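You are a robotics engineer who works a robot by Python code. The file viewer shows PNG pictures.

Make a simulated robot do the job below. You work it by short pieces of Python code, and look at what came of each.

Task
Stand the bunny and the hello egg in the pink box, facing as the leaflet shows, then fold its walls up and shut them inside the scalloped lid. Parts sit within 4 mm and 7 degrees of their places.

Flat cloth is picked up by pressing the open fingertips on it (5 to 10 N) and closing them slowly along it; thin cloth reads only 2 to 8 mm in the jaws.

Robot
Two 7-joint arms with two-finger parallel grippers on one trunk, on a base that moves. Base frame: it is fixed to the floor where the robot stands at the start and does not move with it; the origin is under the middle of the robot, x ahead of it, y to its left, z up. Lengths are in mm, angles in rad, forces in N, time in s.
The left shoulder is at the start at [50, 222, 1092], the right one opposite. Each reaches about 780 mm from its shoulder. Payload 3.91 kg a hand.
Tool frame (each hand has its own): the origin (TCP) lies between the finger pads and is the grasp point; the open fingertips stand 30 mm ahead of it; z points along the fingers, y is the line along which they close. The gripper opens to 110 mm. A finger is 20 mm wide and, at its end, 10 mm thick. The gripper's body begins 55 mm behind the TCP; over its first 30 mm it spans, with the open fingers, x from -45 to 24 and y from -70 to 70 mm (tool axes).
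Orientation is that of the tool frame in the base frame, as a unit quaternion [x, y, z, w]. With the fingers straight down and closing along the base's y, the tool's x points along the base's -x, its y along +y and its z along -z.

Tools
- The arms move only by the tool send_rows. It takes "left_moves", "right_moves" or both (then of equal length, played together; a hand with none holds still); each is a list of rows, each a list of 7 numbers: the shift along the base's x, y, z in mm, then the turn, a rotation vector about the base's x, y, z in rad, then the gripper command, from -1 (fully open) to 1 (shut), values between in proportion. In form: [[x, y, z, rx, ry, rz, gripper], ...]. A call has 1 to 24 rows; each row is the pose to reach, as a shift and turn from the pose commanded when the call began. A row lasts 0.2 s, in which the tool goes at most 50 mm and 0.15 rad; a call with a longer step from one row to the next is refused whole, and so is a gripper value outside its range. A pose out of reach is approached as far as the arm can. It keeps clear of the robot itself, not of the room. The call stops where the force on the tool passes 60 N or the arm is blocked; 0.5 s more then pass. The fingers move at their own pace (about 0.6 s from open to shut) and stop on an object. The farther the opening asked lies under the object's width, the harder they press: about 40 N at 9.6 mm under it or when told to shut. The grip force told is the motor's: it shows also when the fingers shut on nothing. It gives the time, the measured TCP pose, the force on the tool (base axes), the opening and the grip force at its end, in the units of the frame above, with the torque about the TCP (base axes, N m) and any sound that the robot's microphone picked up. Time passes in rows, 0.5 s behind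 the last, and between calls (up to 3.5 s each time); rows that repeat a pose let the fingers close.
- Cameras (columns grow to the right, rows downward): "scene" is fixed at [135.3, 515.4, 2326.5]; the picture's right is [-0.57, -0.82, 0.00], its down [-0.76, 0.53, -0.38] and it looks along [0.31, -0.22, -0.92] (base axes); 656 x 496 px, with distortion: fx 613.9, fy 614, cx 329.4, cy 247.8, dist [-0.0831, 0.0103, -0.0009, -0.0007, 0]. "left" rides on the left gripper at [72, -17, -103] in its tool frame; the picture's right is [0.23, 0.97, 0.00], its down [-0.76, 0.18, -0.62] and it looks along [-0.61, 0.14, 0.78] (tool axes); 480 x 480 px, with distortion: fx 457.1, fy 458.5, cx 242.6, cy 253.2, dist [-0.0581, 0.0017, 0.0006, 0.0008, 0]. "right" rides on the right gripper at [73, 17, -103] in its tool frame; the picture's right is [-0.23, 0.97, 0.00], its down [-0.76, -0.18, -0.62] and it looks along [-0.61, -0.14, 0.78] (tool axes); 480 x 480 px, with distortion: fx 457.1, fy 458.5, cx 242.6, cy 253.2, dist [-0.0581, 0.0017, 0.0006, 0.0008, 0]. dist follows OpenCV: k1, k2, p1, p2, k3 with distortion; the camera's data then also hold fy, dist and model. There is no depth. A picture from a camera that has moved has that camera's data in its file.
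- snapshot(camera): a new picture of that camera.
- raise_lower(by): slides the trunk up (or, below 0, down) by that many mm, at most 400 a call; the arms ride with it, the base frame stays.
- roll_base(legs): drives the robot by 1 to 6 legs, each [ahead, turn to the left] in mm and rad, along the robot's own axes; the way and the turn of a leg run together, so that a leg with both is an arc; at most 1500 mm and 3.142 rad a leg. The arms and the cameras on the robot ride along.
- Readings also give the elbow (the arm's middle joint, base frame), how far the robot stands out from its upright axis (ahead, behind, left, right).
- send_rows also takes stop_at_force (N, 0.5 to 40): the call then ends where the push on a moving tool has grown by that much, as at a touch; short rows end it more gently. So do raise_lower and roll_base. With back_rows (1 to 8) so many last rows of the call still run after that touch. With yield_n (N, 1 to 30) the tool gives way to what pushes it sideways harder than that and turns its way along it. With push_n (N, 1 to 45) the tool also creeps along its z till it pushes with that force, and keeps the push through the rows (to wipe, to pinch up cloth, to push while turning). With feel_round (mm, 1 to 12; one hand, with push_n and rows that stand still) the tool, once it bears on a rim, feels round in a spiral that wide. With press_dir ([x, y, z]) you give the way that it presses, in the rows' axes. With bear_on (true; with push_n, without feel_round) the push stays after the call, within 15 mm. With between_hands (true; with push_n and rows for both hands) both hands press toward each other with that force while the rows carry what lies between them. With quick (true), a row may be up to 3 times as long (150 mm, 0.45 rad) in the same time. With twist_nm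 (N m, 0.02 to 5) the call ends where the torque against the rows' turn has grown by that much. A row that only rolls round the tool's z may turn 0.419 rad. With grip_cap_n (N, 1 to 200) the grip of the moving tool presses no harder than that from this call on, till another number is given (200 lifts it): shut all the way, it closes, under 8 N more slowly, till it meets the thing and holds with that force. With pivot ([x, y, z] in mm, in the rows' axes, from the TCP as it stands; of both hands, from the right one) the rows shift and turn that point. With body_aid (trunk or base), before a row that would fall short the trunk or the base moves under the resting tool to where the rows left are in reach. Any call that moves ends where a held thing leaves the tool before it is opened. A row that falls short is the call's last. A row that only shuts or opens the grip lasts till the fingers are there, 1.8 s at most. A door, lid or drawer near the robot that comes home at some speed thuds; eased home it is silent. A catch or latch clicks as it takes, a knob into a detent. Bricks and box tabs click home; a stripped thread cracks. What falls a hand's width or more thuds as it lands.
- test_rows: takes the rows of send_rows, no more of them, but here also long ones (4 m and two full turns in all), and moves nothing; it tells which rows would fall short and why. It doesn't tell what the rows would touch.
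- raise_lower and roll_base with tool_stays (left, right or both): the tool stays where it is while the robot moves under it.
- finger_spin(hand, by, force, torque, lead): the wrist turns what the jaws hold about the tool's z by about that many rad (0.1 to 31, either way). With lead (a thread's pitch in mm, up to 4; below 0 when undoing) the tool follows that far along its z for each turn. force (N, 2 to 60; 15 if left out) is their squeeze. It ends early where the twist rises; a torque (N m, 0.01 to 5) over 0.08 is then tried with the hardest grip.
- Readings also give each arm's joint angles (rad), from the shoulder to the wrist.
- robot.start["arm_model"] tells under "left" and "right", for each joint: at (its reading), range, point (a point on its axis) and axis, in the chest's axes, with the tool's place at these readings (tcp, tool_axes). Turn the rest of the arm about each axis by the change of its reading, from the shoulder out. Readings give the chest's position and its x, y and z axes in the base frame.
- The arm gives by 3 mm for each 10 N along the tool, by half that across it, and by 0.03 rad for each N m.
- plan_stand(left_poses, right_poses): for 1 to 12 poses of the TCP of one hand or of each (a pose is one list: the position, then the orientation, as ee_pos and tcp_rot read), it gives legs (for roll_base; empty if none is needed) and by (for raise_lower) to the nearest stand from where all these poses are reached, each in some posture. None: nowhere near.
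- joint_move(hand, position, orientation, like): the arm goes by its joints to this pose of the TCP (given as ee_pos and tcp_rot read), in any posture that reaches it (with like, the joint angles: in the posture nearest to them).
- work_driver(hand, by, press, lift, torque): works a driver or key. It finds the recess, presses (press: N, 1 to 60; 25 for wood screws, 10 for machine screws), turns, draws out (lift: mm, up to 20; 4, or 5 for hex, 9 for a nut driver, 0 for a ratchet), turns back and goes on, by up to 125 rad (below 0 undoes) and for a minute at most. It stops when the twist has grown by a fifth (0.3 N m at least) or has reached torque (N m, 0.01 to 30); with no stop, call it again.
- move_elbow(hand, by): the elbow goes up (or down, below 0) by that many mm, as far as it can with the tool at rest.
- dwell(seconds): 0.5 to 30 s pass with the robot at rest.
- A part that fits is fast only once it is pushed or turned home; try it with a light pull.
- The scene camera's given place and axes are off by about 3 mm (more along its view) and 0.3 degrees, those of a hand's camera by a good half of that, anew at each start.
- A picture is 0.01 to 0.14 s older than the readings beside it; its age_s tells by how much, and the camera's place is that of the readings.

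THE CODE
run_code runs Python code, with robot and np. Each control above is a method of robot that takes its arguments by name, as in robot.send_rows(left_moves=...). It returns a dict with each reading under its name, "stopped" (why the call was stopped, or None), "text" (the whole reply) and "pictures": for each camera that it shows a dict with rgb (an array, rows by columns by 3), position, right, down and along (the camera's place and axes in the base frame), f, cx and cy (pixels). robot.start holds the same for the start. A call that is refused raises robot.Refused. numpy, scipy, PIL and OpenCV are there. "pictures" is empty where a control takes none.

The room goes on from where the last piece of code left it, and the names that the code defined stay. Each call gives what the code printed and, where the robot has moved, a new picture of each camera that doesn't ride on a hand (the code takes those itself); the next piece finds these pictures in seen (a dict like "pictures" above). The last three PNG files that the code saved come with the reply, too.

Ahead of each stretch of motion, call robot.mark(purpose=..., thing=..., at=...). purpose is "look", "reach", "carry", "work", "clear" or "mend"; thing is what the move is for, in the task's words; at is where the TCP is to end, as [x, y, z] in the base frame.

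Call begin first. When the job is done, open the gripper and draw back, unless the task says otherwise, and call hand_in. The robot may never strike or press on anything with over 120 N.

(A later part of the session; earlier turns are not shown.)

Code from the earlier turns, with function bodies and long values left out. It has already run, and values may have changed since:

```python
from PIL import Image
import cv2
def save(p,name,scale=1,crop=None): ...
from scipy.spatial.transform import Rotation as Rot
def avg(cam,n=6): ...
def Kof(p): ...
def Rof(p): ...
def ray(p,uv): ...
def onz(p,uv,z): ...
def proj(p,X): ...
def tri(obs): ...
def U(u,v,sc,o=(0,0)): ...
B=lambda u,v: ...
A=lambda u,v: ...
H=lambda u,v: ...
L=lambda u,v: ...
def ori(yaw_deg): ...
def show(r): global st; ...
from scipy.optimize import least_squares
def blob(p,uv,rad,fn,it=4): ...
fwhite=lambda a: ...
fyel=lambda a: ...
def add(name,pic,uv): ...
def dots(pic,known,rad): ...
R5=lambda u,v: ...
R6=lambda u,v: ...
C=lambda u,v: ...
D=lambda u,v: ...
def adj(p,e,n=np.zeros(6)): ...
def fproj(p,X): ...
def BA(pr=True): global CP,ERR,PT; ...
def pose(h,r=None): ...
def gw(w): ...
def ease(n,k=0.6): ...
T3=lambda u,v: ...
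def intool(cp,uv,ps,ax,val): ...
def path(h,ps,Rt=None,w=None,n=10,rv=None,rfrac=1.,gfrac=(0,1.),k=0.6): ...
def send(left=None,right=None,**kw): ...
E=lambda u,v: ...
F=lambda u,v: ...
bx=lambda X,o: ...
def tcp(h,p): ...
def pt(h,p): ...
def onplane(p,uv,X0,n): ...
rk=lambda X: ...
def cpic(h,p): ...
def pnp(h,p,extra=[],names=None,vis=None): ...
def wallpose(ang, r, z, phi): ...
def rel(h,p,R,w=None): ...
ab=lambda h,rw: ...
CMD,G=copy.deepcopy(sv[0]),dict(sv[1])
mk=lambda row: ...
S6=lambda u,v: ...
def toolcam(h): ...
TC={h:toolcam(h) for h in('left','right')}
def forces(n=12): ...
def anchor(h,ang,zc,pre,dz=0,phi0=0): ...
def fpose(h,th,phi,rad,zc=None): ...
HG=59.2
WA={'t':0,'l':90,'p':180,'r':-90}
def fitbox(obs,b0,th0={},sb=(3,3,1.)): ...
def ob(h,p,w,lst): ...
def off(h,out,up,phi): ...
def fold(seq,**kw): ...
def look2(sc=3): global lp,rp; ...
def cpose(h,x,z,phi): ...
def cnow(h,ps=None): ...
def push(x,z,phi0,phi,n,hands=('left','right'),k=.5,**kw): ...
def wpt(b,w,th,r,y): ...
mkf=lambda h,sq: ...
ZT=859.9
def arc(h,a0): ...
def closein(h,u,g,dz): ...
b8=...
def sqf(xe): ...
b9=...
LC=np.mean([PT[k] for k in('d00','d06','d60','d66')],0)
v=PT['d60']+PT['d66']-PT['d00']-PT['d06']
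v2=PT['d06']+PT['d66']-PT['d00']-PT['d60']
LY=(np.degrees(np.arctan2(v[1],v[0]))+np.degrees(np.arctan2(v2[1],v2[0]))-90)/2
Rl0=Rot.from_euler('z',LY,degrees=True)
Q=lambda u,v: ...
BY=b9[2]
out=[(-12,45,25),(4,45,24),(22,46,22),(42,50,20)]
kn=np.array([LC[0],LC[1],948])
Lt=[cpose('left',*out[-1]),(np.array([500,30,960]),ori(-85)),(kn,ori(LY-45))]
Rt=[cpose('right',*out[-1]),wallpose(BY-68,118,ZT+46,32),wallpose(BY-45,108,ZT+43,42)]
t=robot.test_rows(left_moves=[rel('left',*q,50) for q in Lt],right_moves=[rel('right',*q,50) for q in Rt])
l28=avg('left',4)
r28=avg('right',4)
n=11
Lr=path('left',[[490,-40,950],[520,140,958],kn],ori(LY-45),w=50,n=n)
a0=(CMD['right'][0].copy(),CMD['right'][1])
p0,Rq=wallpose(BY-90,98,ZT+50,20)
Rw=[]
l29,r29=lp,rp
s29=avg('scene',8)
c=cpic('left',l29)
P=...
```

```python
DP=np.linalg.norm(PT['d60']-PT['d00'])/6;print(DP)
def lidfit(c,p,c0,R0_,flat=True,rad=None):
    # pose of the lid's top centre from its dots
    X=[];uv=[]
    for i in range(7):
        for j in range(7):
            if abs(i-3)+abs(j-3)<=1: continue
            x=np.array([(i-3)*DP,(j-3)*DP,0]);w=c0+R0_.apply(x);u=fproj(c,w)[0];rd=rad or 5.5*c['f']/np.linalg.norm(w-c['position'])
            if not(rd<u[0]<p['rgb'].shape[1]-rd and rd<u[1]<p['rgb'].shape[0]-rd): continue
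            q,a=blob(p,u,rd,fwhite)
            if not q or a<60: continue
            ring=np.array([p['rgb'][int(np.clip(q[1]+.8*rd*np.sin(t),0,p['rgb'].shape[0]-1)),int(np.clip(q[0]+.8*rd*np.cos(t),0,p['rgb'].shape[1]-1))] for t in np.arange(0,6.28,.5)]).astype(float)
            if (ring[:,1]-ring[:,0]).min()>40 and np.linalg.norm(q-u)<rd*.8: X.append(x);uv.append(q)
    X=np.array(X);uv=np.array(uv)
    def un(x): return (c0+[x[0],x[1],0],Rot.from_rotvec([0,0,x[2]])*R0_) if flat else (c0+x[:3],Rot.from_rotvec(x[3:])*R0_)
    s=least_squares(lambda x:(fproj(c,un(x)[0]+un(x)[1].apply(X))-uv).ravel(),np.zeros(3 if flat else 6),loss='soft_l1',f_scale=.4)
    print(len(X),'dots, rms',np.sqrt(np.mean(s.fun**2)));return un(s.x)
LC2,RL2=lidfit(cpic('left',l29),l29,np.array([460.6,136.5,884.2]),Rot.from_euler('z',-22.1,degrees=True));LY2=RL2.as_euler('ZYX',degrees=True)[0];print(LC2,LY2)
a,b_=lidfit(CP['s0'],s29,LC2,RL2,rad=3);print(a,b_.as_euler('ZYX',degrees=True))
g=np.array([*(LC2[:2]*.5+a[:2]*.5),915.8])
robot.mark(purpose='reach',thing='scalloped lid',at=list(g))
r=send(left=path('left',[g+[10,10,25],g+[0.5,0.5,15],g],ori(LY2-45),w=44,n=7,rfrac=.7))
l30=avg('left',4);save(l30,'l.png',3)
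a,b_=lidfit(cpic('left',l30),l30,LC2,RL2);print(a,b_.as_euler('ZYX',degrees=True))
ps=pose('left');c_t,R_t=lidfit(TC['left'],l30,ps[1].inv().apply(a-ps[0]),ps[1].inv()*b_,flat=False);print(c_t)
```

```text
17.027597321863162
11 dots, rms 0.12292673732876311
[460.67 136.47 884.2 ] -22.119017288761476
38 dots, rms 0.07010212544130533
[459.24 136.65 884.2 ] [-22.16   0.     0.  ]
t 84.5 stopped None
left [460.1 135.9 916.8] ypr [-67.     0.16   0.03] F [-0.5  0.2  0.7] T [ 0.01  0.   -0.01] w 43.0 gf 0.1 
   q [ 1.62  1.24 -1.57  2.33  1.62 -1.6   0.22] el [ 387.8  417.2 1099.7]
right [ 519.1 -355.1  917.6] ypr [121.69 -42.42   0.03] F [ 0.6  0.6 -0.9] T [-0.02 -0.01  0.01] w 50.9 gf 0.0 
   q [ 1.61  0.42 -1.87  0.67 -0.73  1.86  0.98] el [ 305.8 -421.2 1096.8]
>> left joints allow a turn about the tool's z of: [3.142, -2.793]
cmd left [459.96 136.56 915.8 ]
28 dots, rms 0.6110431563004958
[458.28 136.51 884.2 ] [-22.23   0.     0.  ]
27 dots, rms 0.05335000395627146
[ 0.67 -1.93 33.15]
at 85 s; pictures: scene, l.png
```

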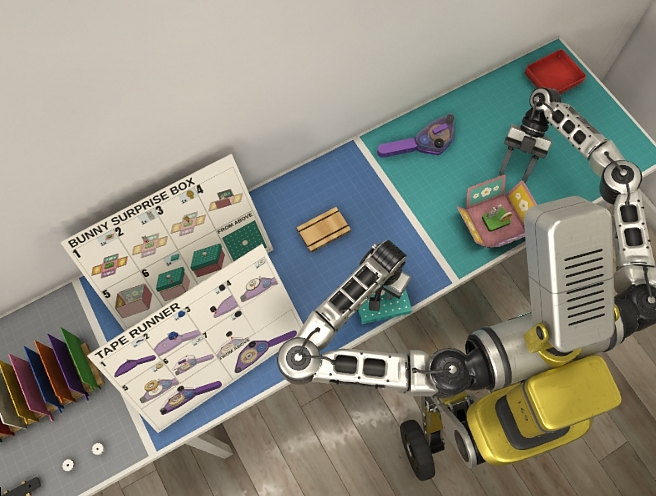

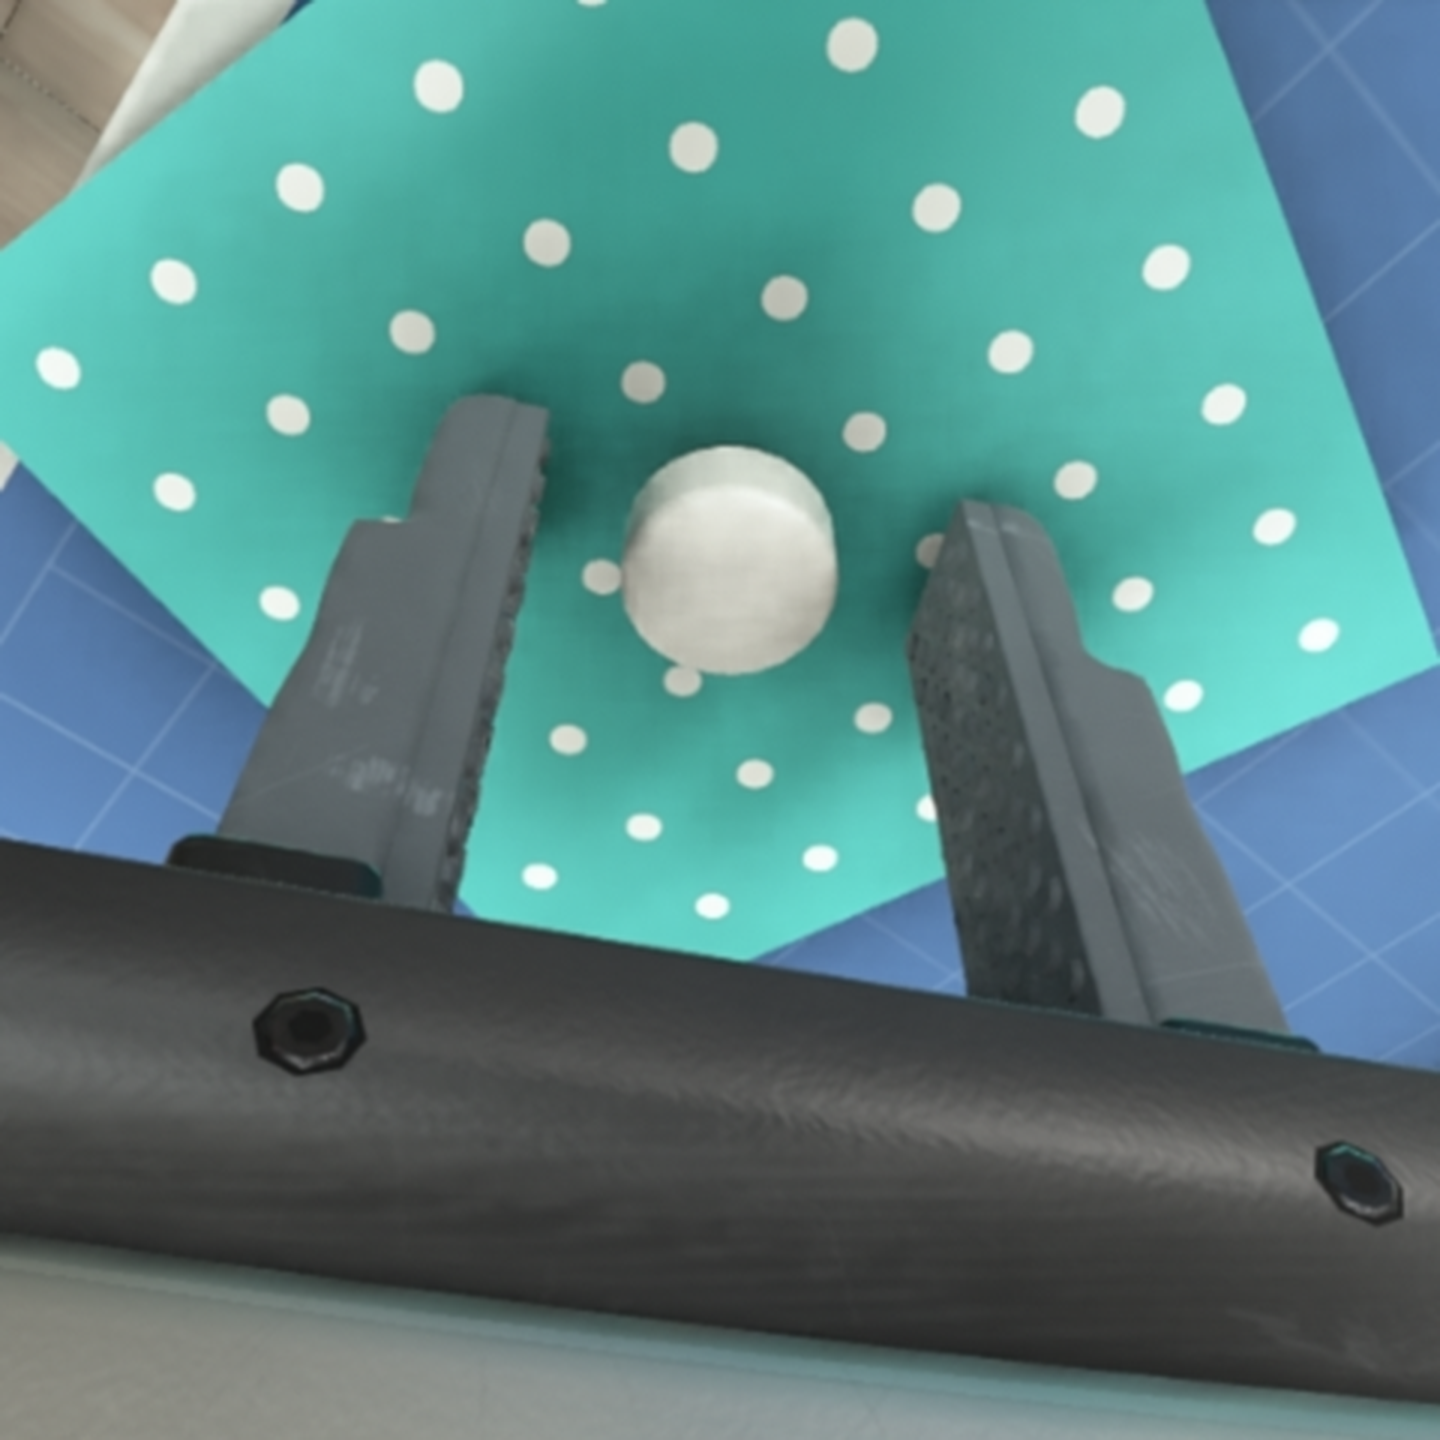

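```python
d=CMD['left'][1].apply([0.6,-1.5,1.3])
robot.mark(purpose='reach',thing='scalloped lid',at=list(CMD['left'][0]+d))
r=send(left=[[*d,0,0,0,gw(33)],[*d,0,0,0,1.]],grip_cap_n=35)
l31=avg('left',4);save(l31,'l.png',2)
c_t,R_t=lidfit(TC['left'],l31,np.array([0,-.3,32]),R_t,flat=False);print(c_t,(CMD['left'][1]*R_t).as_euler('ZYX',degrees=True))
V=lambda u,v:U(u,v,12,(445,165));HH=lambda u,v:U(u-960,v,2)
obs=ob('right',r29,'t',[(-131,-56.5,T3(617,858)),(-135.1,-52.2,T3(594,897)),(-59.2,-57.8,T3(718,364))])+ob('right',r29,'r',[(-131,56.5,T3(985,778)),(-135.1,52.2,T3(1024,807)),(-59.2,57.8,T3(738,362)),(-59.2,-57.8,T3(1230,453))])\
+ob('right',r29,'p',[(135.1,-52.2,T3(985,896)),(59.2,-57.8,T3(843,639))])\
+ob('scene',s29,'t',[(97,30,V(372,372)),(97,0,V(494,324)),(97,-30,V(614,278))])+ob('scene',s29,'r',[(97,30,V(877,373)),(97,0,V(943,486))])\
+ob('left',l28,'l',[(-131,56.5,H(130,386)),(-131,-56.5,H(779,510)),(-59.2,57.8,H(216,294))])+ob('left',l28,'p',[(97,-30,H(119,477)),(97,0,H(132,539))])\
+ob('right',r28,'r',[(-131,-56.5,HH(1827,446)),(-59.2,-57.8,HH(1730,283)),(-59.2,57.8,HH(1249,382))])+ob('right',r28,'p',[(97,0,HH(1814,530))])
b10,th10=fitbox(obs,b9,{'l':63,'r':73,'p':68,'t':70})
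```

```text
t 85.7 stopped None
left [458.3 134.7 915.4] ypr [-66.84   0.     0.  ] F [0.4 0.5 0.2] T [ 0.02 -0.03  0.02] w 20.4 gf 31.7 
   q [ 1.62  1.25 -1.57  2.33  1.62 -1.59  0.22] el [ 386.7  414.1 1098.7]
right [ 519.1 -355.   917.6] ypr [121.59 -42.31   0.01] F [ 0.3 -0.1 -0.6] T [0.01 0.01 0.01] w 50.9 gf 0.1 
   q [ 1.61  0.42 -1.87  0.67 -0.73  1.86  0.98] el [ 305.8 -421.2 1096.8]
>> left joints allow a turn about the tool's z of: [3.142, -2.793]
cmd left [458.34 136.53 914.5 ]
26 dots, rms 0.045056356324045796
[-0.19 -0.57 31.7 ] [-22.34  -0.13   0.11]
box [ 447.32 -238.98  -13.11] {'l': np.float64(55.31), 'p': np.float64(67.08), 'r': np.float64(65.86), 't': np.float64(68.62)} maxres 1.9146570498147597
at 86 s; pictures: scene, l.png
```

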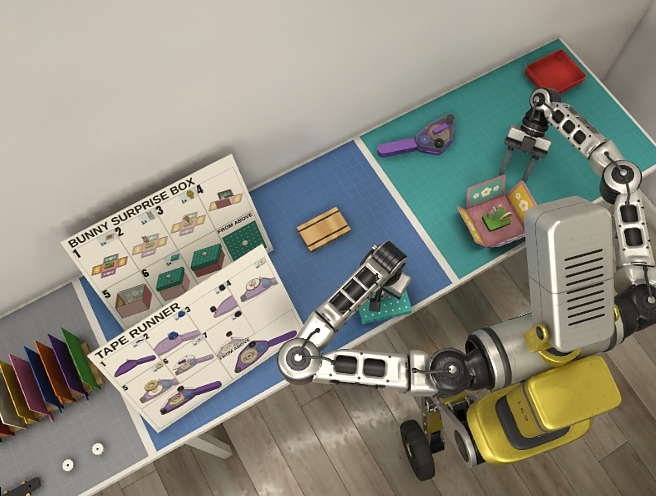

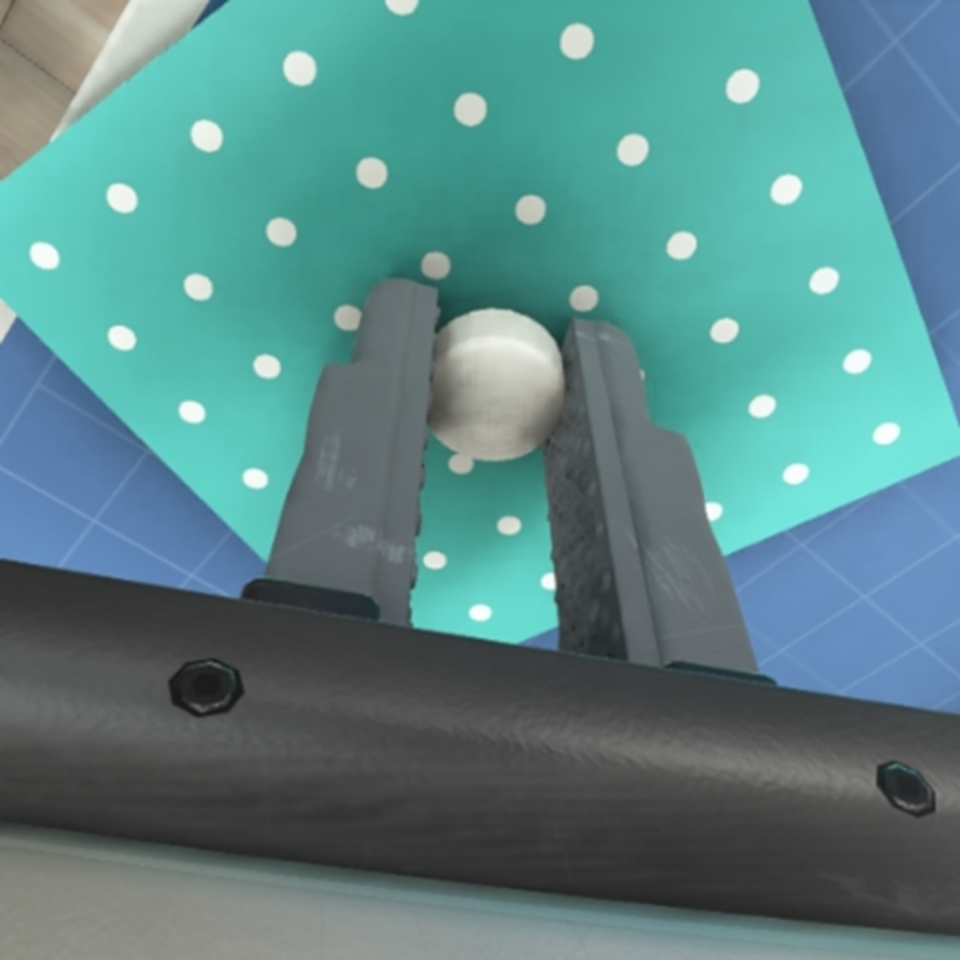

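```python
obs2=[o for o in obs if not(o[2]=='l' and abs(o[3])>60)]+ob('scene',s29,'l',[(133,-54.5,V(146,496)),(133,54.5,V(372,935))])
b10,th10=fitbox(obs2,b9,{'l':55,'r':66,'p':68,'t':70})
BC=np.array([b10[0],b10[1],861.8]);BY=b10[2];Rb=Rot.from_euler('z',BY,degrees=True)
AI,AO,LH=61.5,63.,23.5
def lidpose(cx,cy,cz,sx,sy):
    # rim centre in box axes (z over the hinge), slopes; returns the lid's top centre and rotation
    n=np.array([-sx,sy,1.]);n/=np.linalg.norm(n);ax=np.cross([0,0,1],n);s=np.linalg.norm(ax)
    R=Rb*Rot.from_rotvec(ax/s*np.arcsin(s) if s>1e-9 else np.zeros(3))
    return np.array([BC[0],BC[1],860.8])+Rb.apply([cx,cy,cz])+R.apply([0,0,LH]),R
def lid2tcp(c,R):
    Rt=R*R_t.inv();return c-Rt.apply(c_t),Rt
def wallpts(b,w,th):
    rs=np.r_[np.arange(100,135,1.),135.1];P=[(r_,y) for r_ in rs for y in np.linspace(-1,1,41)*(np.interp(r_,[59.2,131,135.1],[57.8,56.5,52.2]))]
    P=np.array(P);t=np.radians(th);d=P[:,0]-HG
    return np.array([b[0],b[1],860.8])+Rot.from_euler('z',b[2]+WA[w],degrees=True).apply(np.c_[HG+d*np.cos(t)+.6*np.sin(t),P[:,1],d*np.sin(t)-.6*np.cos(t)])
def sdbox(P,lo,hi):
    q=np.maximum(np.array(lo)-P,P-np.array(hi));return (np.linalg.norm(np.maximum(q,0),axis=1)+np.minimum(q.max(1),0)).min()
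PARTS={'t':([AI,-AO,-LH],[AO,AO,0]),'p':([-AO,-AO,-LH],[-AI,AO,0]),'l':([-AO,AI,-LH],[AO,AO,0]),'r':([-AO,-AO,-LH],[AO,-AI,0]),'top':([-AO,-AO,-1.5],[AO,AO,0])}
def simulate(traj,th):
    th=dict(th)
    for q in traj:
        c,R=lidpose(*q);s=''
        for w in 'pl':
            loc=lambda t:R.inv().apply(wallpts(b10,w,t)-c);ax,sg=(0,-1) if w=='p' else (1,1)
            while True:
                P=loc(th[w]);m=P[:,2]>-LH
                if not m.any() or (sg*P[m,ax]).max()<=AI or th[w]>100:break
                th[w]+=.25
            s+=f" | {w} {th[w]:.1f} depth {P[:,2].max()+LH:.1f} gap {AI-(sg*P[m,ax]).max() if m.any() else np.nan:.1f} other {min(sdbox(P,*PARTS[k]) for k in PARTS if k!=w):.1f}"
        print(np.array(q),s)
HK=[(-36,52,100,.2,.27),(-36,52,86,.2,.27),(-36,52,74,.2,.27)]
IN=[(-33,47,74,.2,.27),(-28,40,75.5,.195,.25),(-22,32,77,.18,.225),(-16.5,24,78.5,.165,.2),(-11,16,80,.15,.17),(-6.5,9,81,.135,.145),(-3,4,81,.125,.125)]
DN=[(0,0,81,.11,.11),(0,0,76,.08,.08),(0,0,72,.04,.04),(0,0,67,0,0),(0,0,56,0,0)]
simulate(HK+IN+DN,th10)
```

```text
box [ 447.26 -238.92  -13.1 ] {'l': np.float64(54.27), 'p': np.float64(67.14), 'r': np.float64(65.86), 't': np.float64(68.61)} maxres 1.9260994092764052
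[-36.    52.   100.     0.2    0.27]  | p 67.1 depth -18.6 gap nan other 35.4 | l 54.3 depth -20.3 gap nan other 35.8
[-36.    52.    86.     0.2    0.27]  | p 67.1 depth -5.3 gap nan other 21.7 | l 54.3 depth -7.1 gap nan other 22.3
[-36.    52.    74.     0.2    0.27]  | p 67.1 depth 6.1 gap 7.8 other 9.9 | l 54.3 depth 4.3 gap 7.9 other 10.7
[-33.    47.    74.     0.2    0.27]  | p 67.1 depth 7.9 gap 4.9 other 9.3 | l 54.3 depth 6.2 gap 2.8 other 9.4
[-28.    40.    75.5    0.2    0.25]  | p 67.4 depth 8.8 gap 0.0 other 8.9 | l 58.0 depth 7.9 gap 0.2 other 8.3
[-22.    32.    77.     0.18   0.23]  | p 72.1 depth 10.2 gap 0.0 other 7.6 | l 64.5 depth 9.9 gap 0.2 other 6.1
[-16.5   24.    78.5    0.17   0.2 ]  | p 76.6 depth 10.5 gap 0.3 other 7.0 | l 70.8 depth 10.7 gap 0.1 other 5.0
[-11.    16.    80.     0.15   0.17]  | p 80.6 depth 9.9 gap 0.0 other 6.5 | l 77.0 depth 10.1 gap 0.2 other 5.1
[-6.5   9.   81.    0.14  0.14]  | p 84.1 depth 8.8 gap 0.1 other 6.2 | l 82.3 depth 9.0 gap 0.1 other 6.0
[-3.    4.   81.    0.12  0.12]  | p 86.9 depth 8.3 gap 0.2 other 7.5 | l 86.0 depth 8.3 gap 0.1 other 7.0
[ 0.    0.   81.    0.11  0.11]  | p 89.1 depth 7.2 gap 0.0 other 4.2 | l 89.3 depth 7.2 gap 0.2 other 4.2
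[ 0.    0.   76.    0.08  0.08]  | p 89.1 depth 8.9 gap 0.3 other 4.5 | l 89.3 depth 8.9 gap 0.5 other 4.5
[ 0.    0.   72.    0.04  0.04]  | p 89.1 depth 8.4 gap 0.6 other 4.8 | l 89.3 depth 8.4 gap 0.8 other 4.8
[ 0  0 67  0  0]  | p 89.1 depth 8.9 gap 0.6 other 4.9 | l 89.3 depth 8.9 gap 0.7 other 4.9
[ 0  0 56  0  0]  | p 89.1 depth 19.9 gap 0.6 other 2.1 | l 89.3 depth 19.9 gap 0.7 other 2.1
at 86 s; pictures: none, as the robot has not moved
```

```python
H0=(-35,51,72,.2,.27)
pT,RT=lid2tcp(*lidpose(-35,51,84,.2,.27));p=CMD['left'][0]
Lr=path('left',[p+[0,-4,35],p+[-10,-70,85],pT+[3,55,16],pT+[0,3,9],pT],RT,n=14,rfrac=(.12,.85),k=.8)
def vpose(rr,z=42,phi=42): return wallpose(BY-45,rr,860.8+z,phi)
still=[0,0,0,0,0,0,G['right']]
tl=Lr+[rel('left',*lid2tcp(*lidpose(*q))) for q in[H0,IN[3]]+DN];tr=[still]*14+[rel('right',*vpose(x)) for x in(90,75,59,59,59,59,59)]
t=robot.test_rows(left_moves=tl,right_moves=tr);print(t['text'])
if 'every row' in t['text']:
    robot.mark(purpose='carry',thing='scalloped lid',at=list(pT))
    r=send(left=Lr);look2(3)
    c2,R2_=lidfit(TC['left'],lp,c_t,R_t,flat=False);print(c2,np.degrees((R2_*R_t.inv()).as_rotvec()))
    sp=avg('scene',5);save(sp,'a.png',8,(410,140,560,280))
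```

```text
every row is in reach
t 89.0 stopped None
left [ 418.4 -164.5  998.8] ypr [-57.29 -18.25  -3.18] F [-0.2 -1.8  0.1] T [-0.03 -0.03 -0.02] w 20.4 gf 31.6 
   q [ 1.8   0.28 -1.5   1.93  1.6  -1.39  0.97] el [ 486.   164.8 1163.4]
right [ 519.  -355.   917.7] ypr [121.71 -42.33  -0.04] F [ 0.3  0.3 -0.8] T [0.01 0.02 0.02] w 50.9 gf 0.0 
   q [ 1.61  0.42 -1.87  0.67 -0.73  1.86  0.98] el [ 305.8 -421.2 1096.8]
>> left joints allow a turn about the tool's z of: [3.84, -2.094]
cmd left [ 418.22 -164.69  997.03]
26 dots, rms 0.04650279969305093
[-0.22 -0.57 31.7 ] [ 0.02  0.01 -0.  ]
at 89 s; pictures: scene, l.png, r.png, a.png
```

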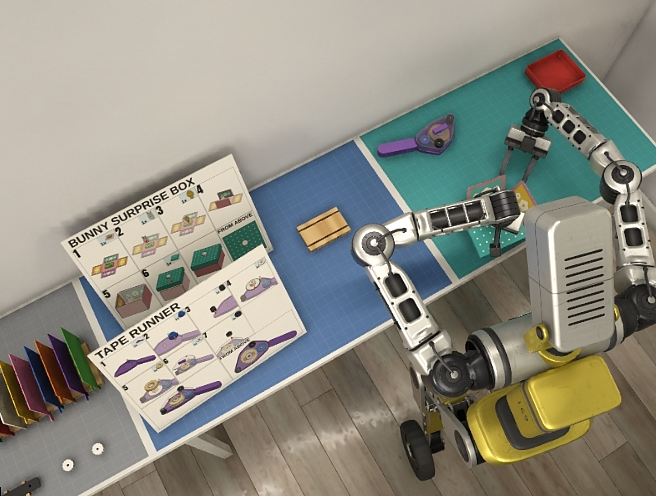

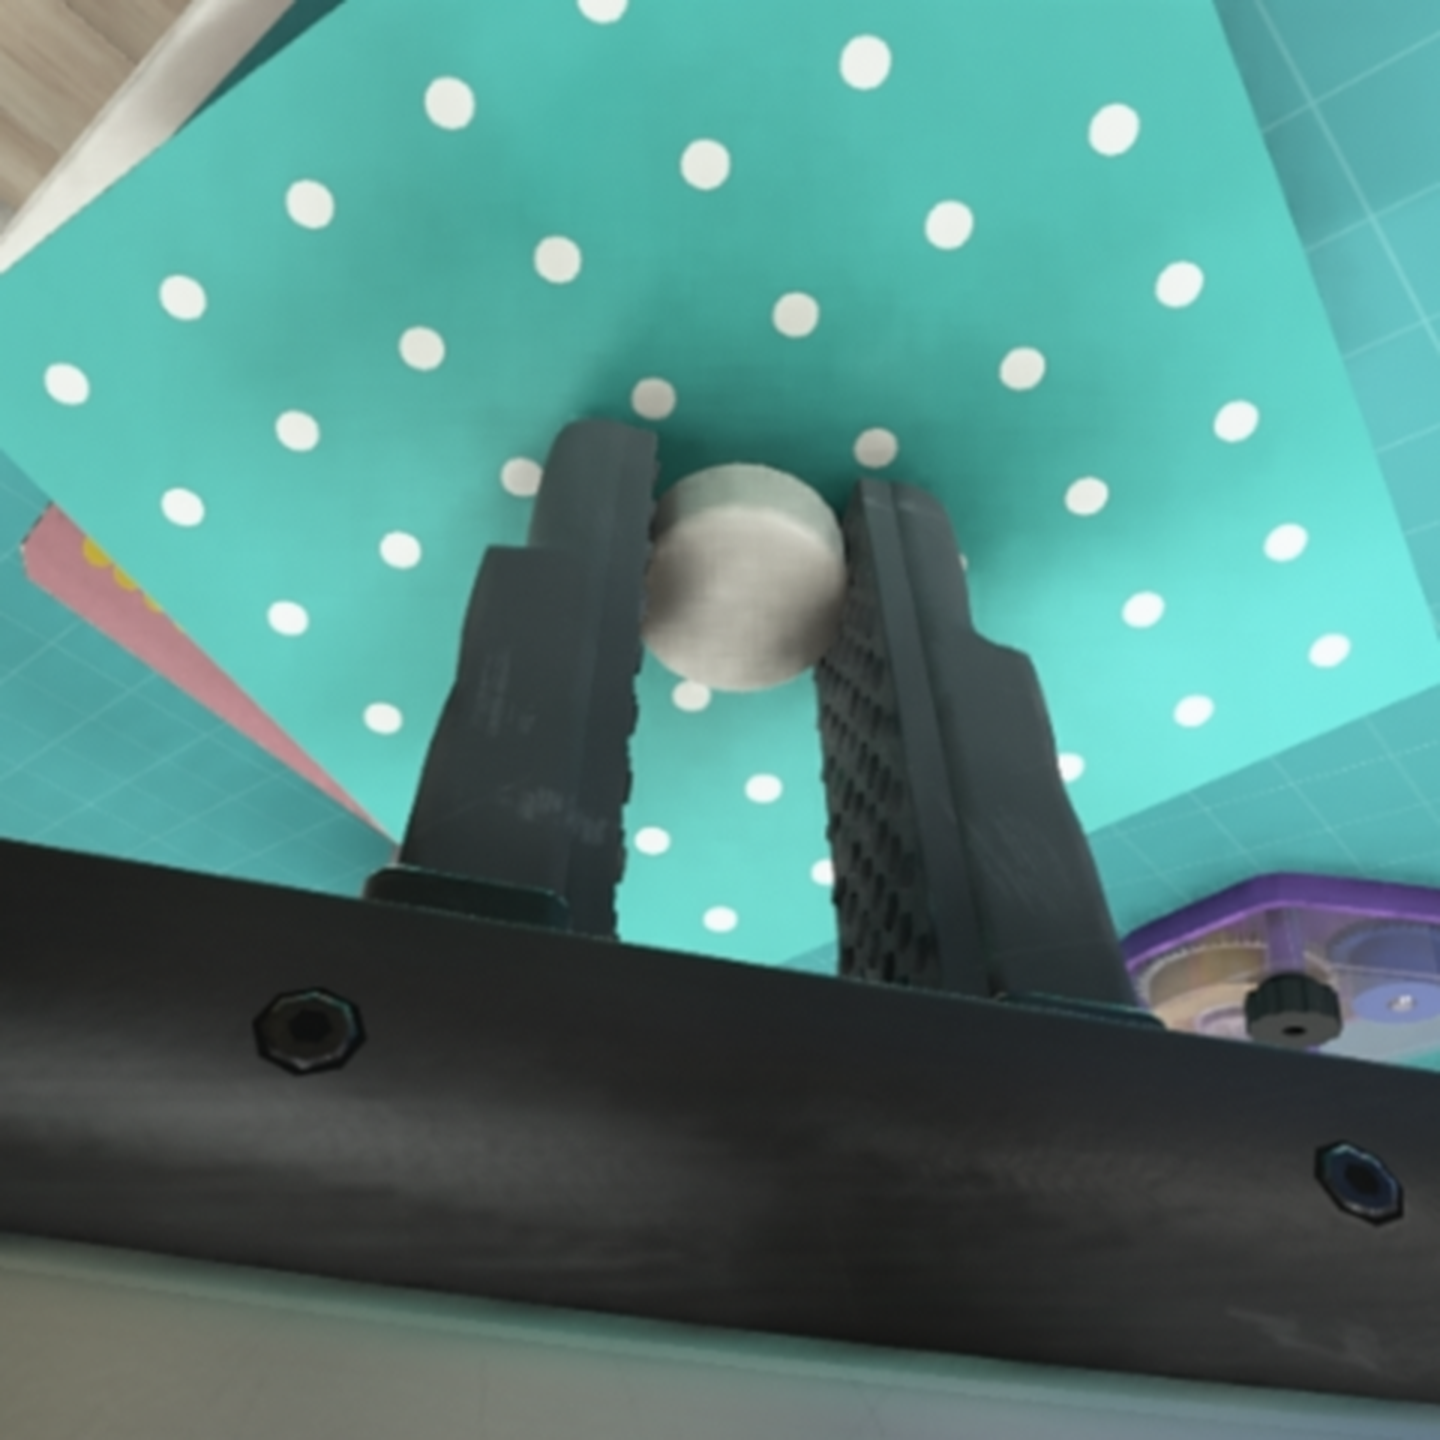

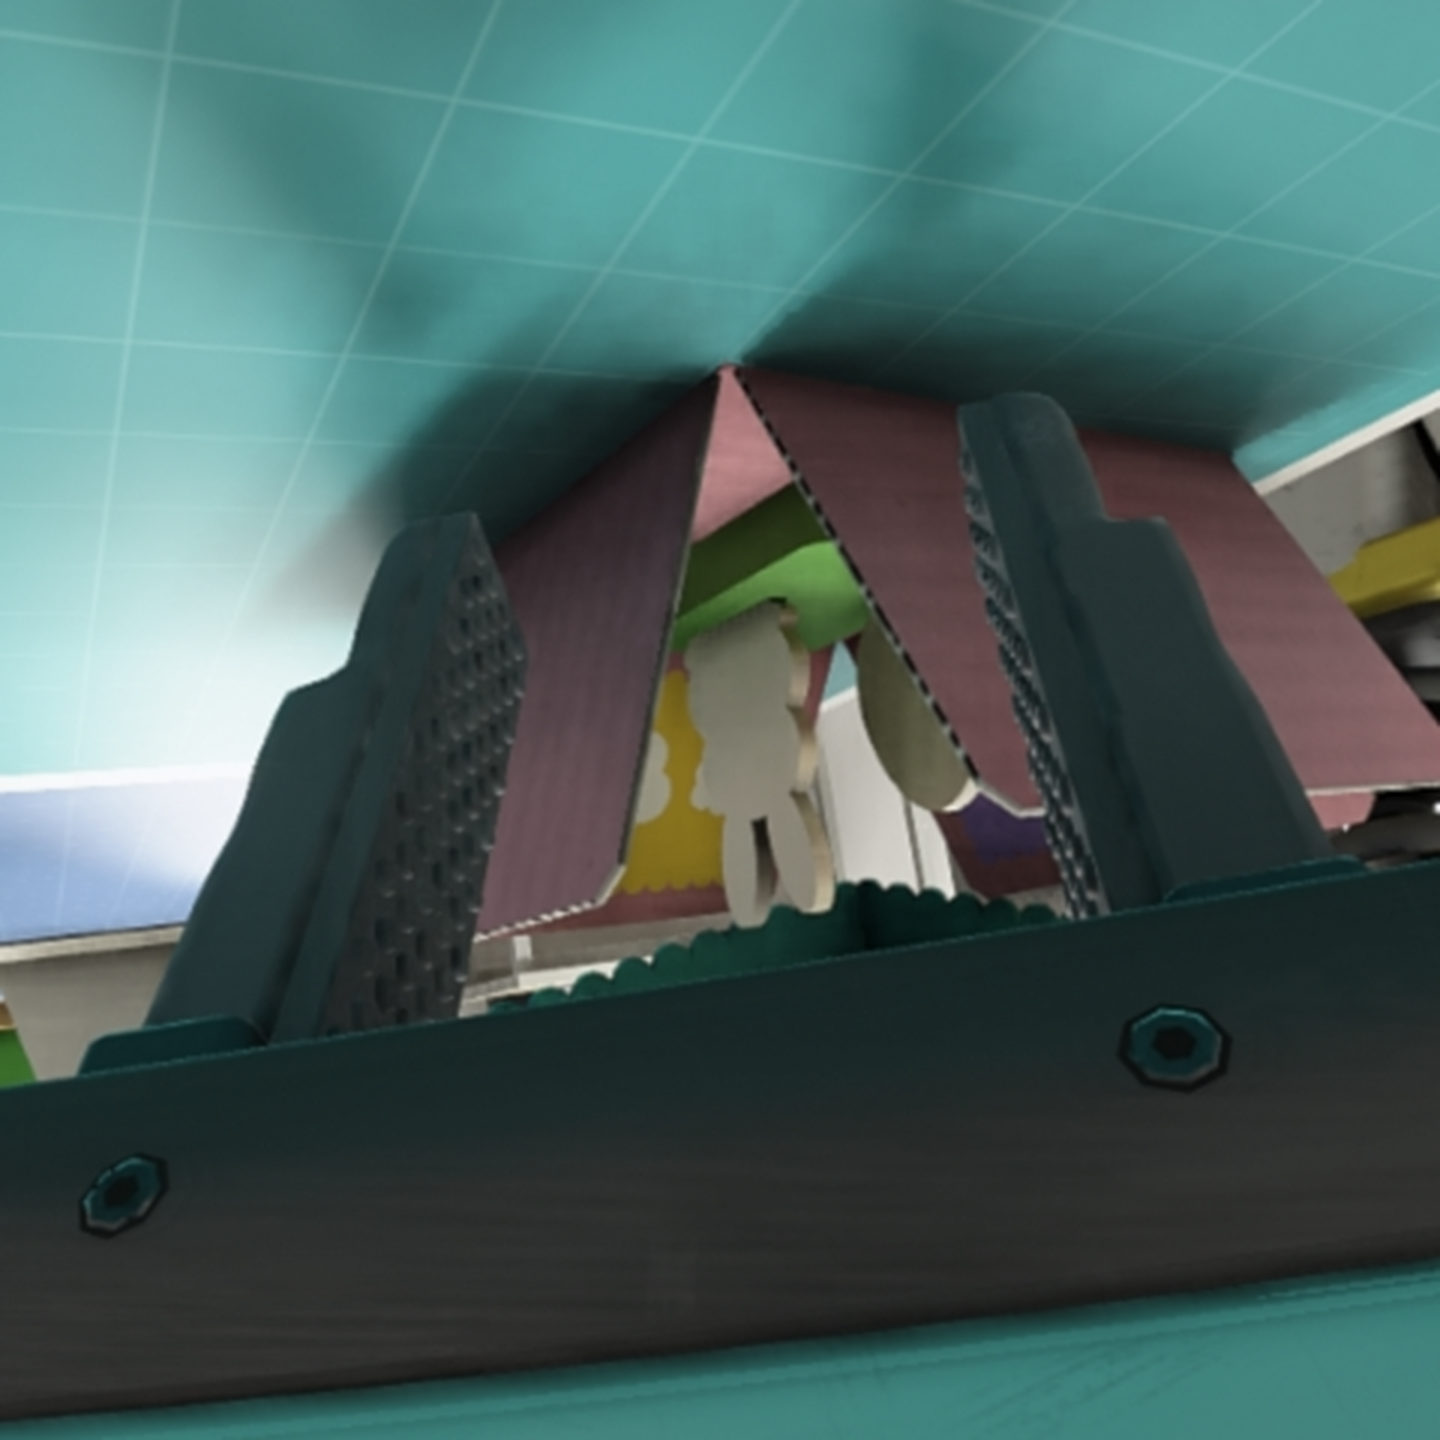

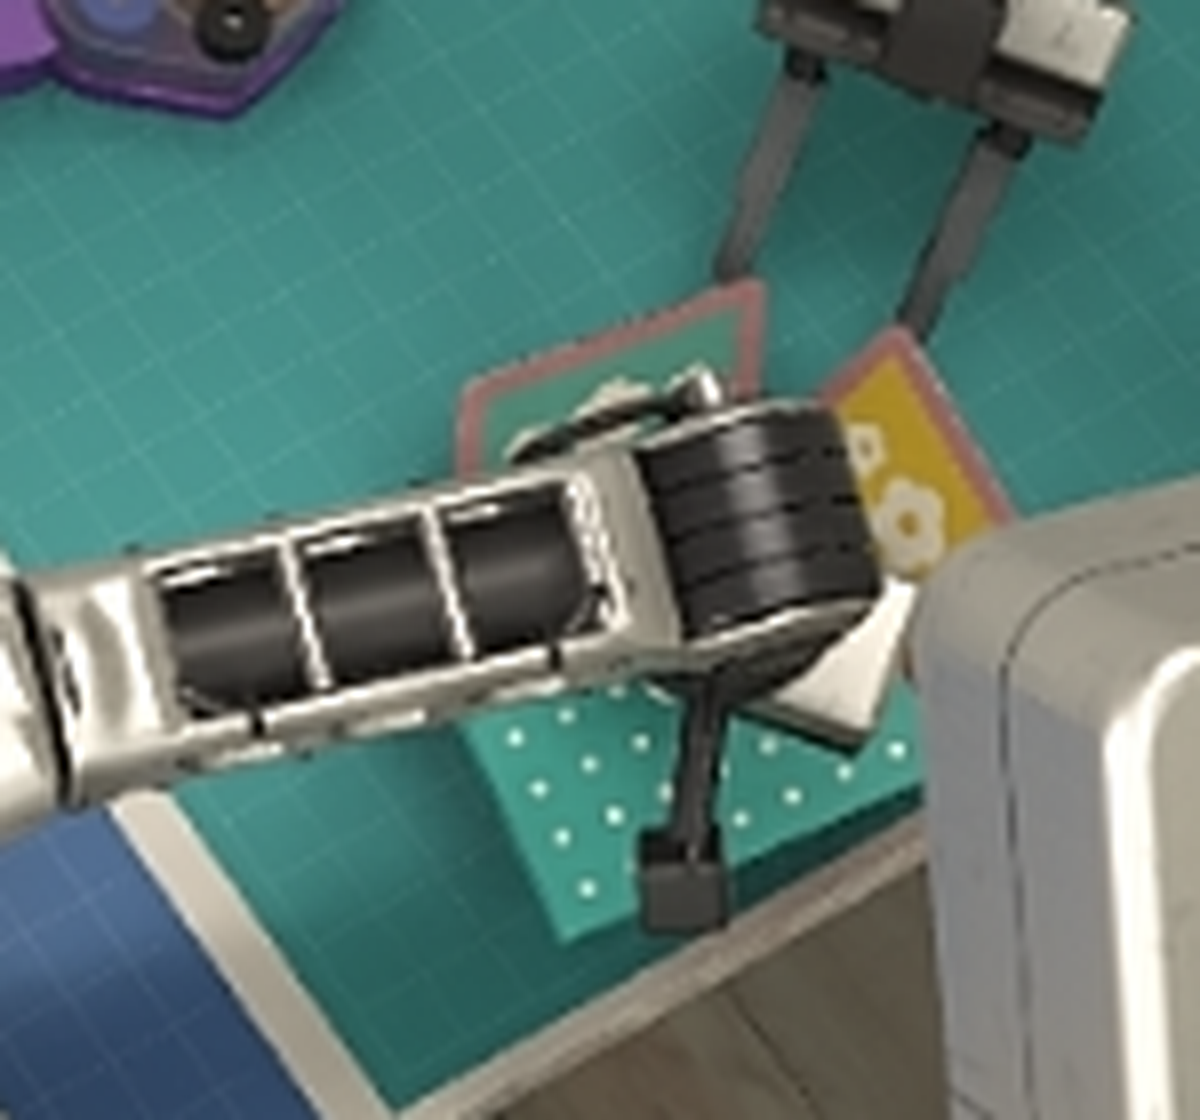

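```python
LOFF=np.array([0,0,-1.5])
def lrow(q):
    p,R=lid2tcp(*lidpose(*q));return rel('left',p+LOFF,R)
def overlay(c,p,b,th,lid,name,sc=3,crop=None):
    im=np.array(Image.fromarray(p['rgb']).resize((p['rgb'].shape[1]*sc,p['rgb'].shape[0]*sc),Image.LANCZOS))
    im=(255*(im/255.)**.7).astype(np.uint8)
    def pl(P,col):
        P=np.array(P);Q=np.vstack([np.linspace(a,b_,12) for a,b_ in zip(P[:-1],P[1:])]);u=(fproj(c,Q)+.5)*sc-.5
        cv2.polylines(im,[np.round(u*8).astype(np.int32)],False,col,1,cv2.LINE_AA,3)
    for w in th: pl([wpt(b,w,th[w],-r_,y) for r_,y in[(59.2,57.8),(131,56.5),(135.1,52.2),(135.1,-52.2),(131,-56.5),(59.2,-57.8)]],(255,255,0))
    if lid: pl([lid[0]+lid[1].apply([x*AI,y*AI,-LH]) for x,y in[(1,1),(1,-1),(-1,-1),(-1,1),(1,1)]],(255,0,0))
    im=Image.fromarray(im)
    if crop: im=im.crop([v*sc for v in crop])
    im.save(name)
def lidnow():
    p,R=pose('left');return p+R.apply(c_t),R*R_t
sq=[(-35,51,78,.2,.27),(-35,50.5,73,.2,.27),(-33,47,72,.2,.27),(-30.5,43.5,73,.198,.26),(-28,40,74.5,.195,.25)]+IN[2:]
rs=[(102,44),(95,46),(90,48),(87,49.5),(84,50),(79.5,50),(75,50),(70.5,50),(66.5,50),(63.5,50)]
Lr=[lrow(q) for q in sq];Rw=[rel('right',*vpose(a,42,f)) for a,f in rs]
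t=robot.test_rows(left_moves=Lr,right_moves=Rw);print(t['text'])
if 'every row' in t['text']:
    robot.mark(purpose='work',thing='walls of the pink box and scalloped lid',at=list(lid2tcp(*lidpose(*sq[-1]))[0]))
    r=send(left=Lr,right=Rw,stop_at_force=5);look2(3)
    overlay(cpic('right',rp),rp,b10,dict(t=86,r=86,p=87,l=86),lidnow(),'a.png')
```

```text
every row is in reach
t 93.1 stopped None
left [ 439.9 -227.2  995.6] ypr [-57.84 -10.13  -0.3 ] F [-0.3 -1.3 -0.8] T [ 0.04 -0.02 -0.01] w 20.4 gf 31.8 
   q [ 1.81  0.02 -1.54  1.51  1.69 -1.49  0.79] el [ 470.9   88.5 1165. ]
right [ 496.3 -318.   914.7] ypr [121.88 -50.04  -0.22] F [-0.1  0.1 -1.1] T [ 0.02  0.01 -0.02] w 48.1 gf 0.4 
   q [ 1.57  0.5  -1.82  0.87 -0.64  1.81  1.09] el [ 287.4 -438.6 1085.9]
>> left joints allow a turn about the tool's z of: [3.665, -2.269]
>> right joints allow a turn about the tool's z of: [2.094, -4.189]
cmd left [ 440.64 -225.68  994.62]
cmd right [ 496.36 -317.79  914.42]
at 93 s; pictures: scene, l.png, r.png, a.png
```

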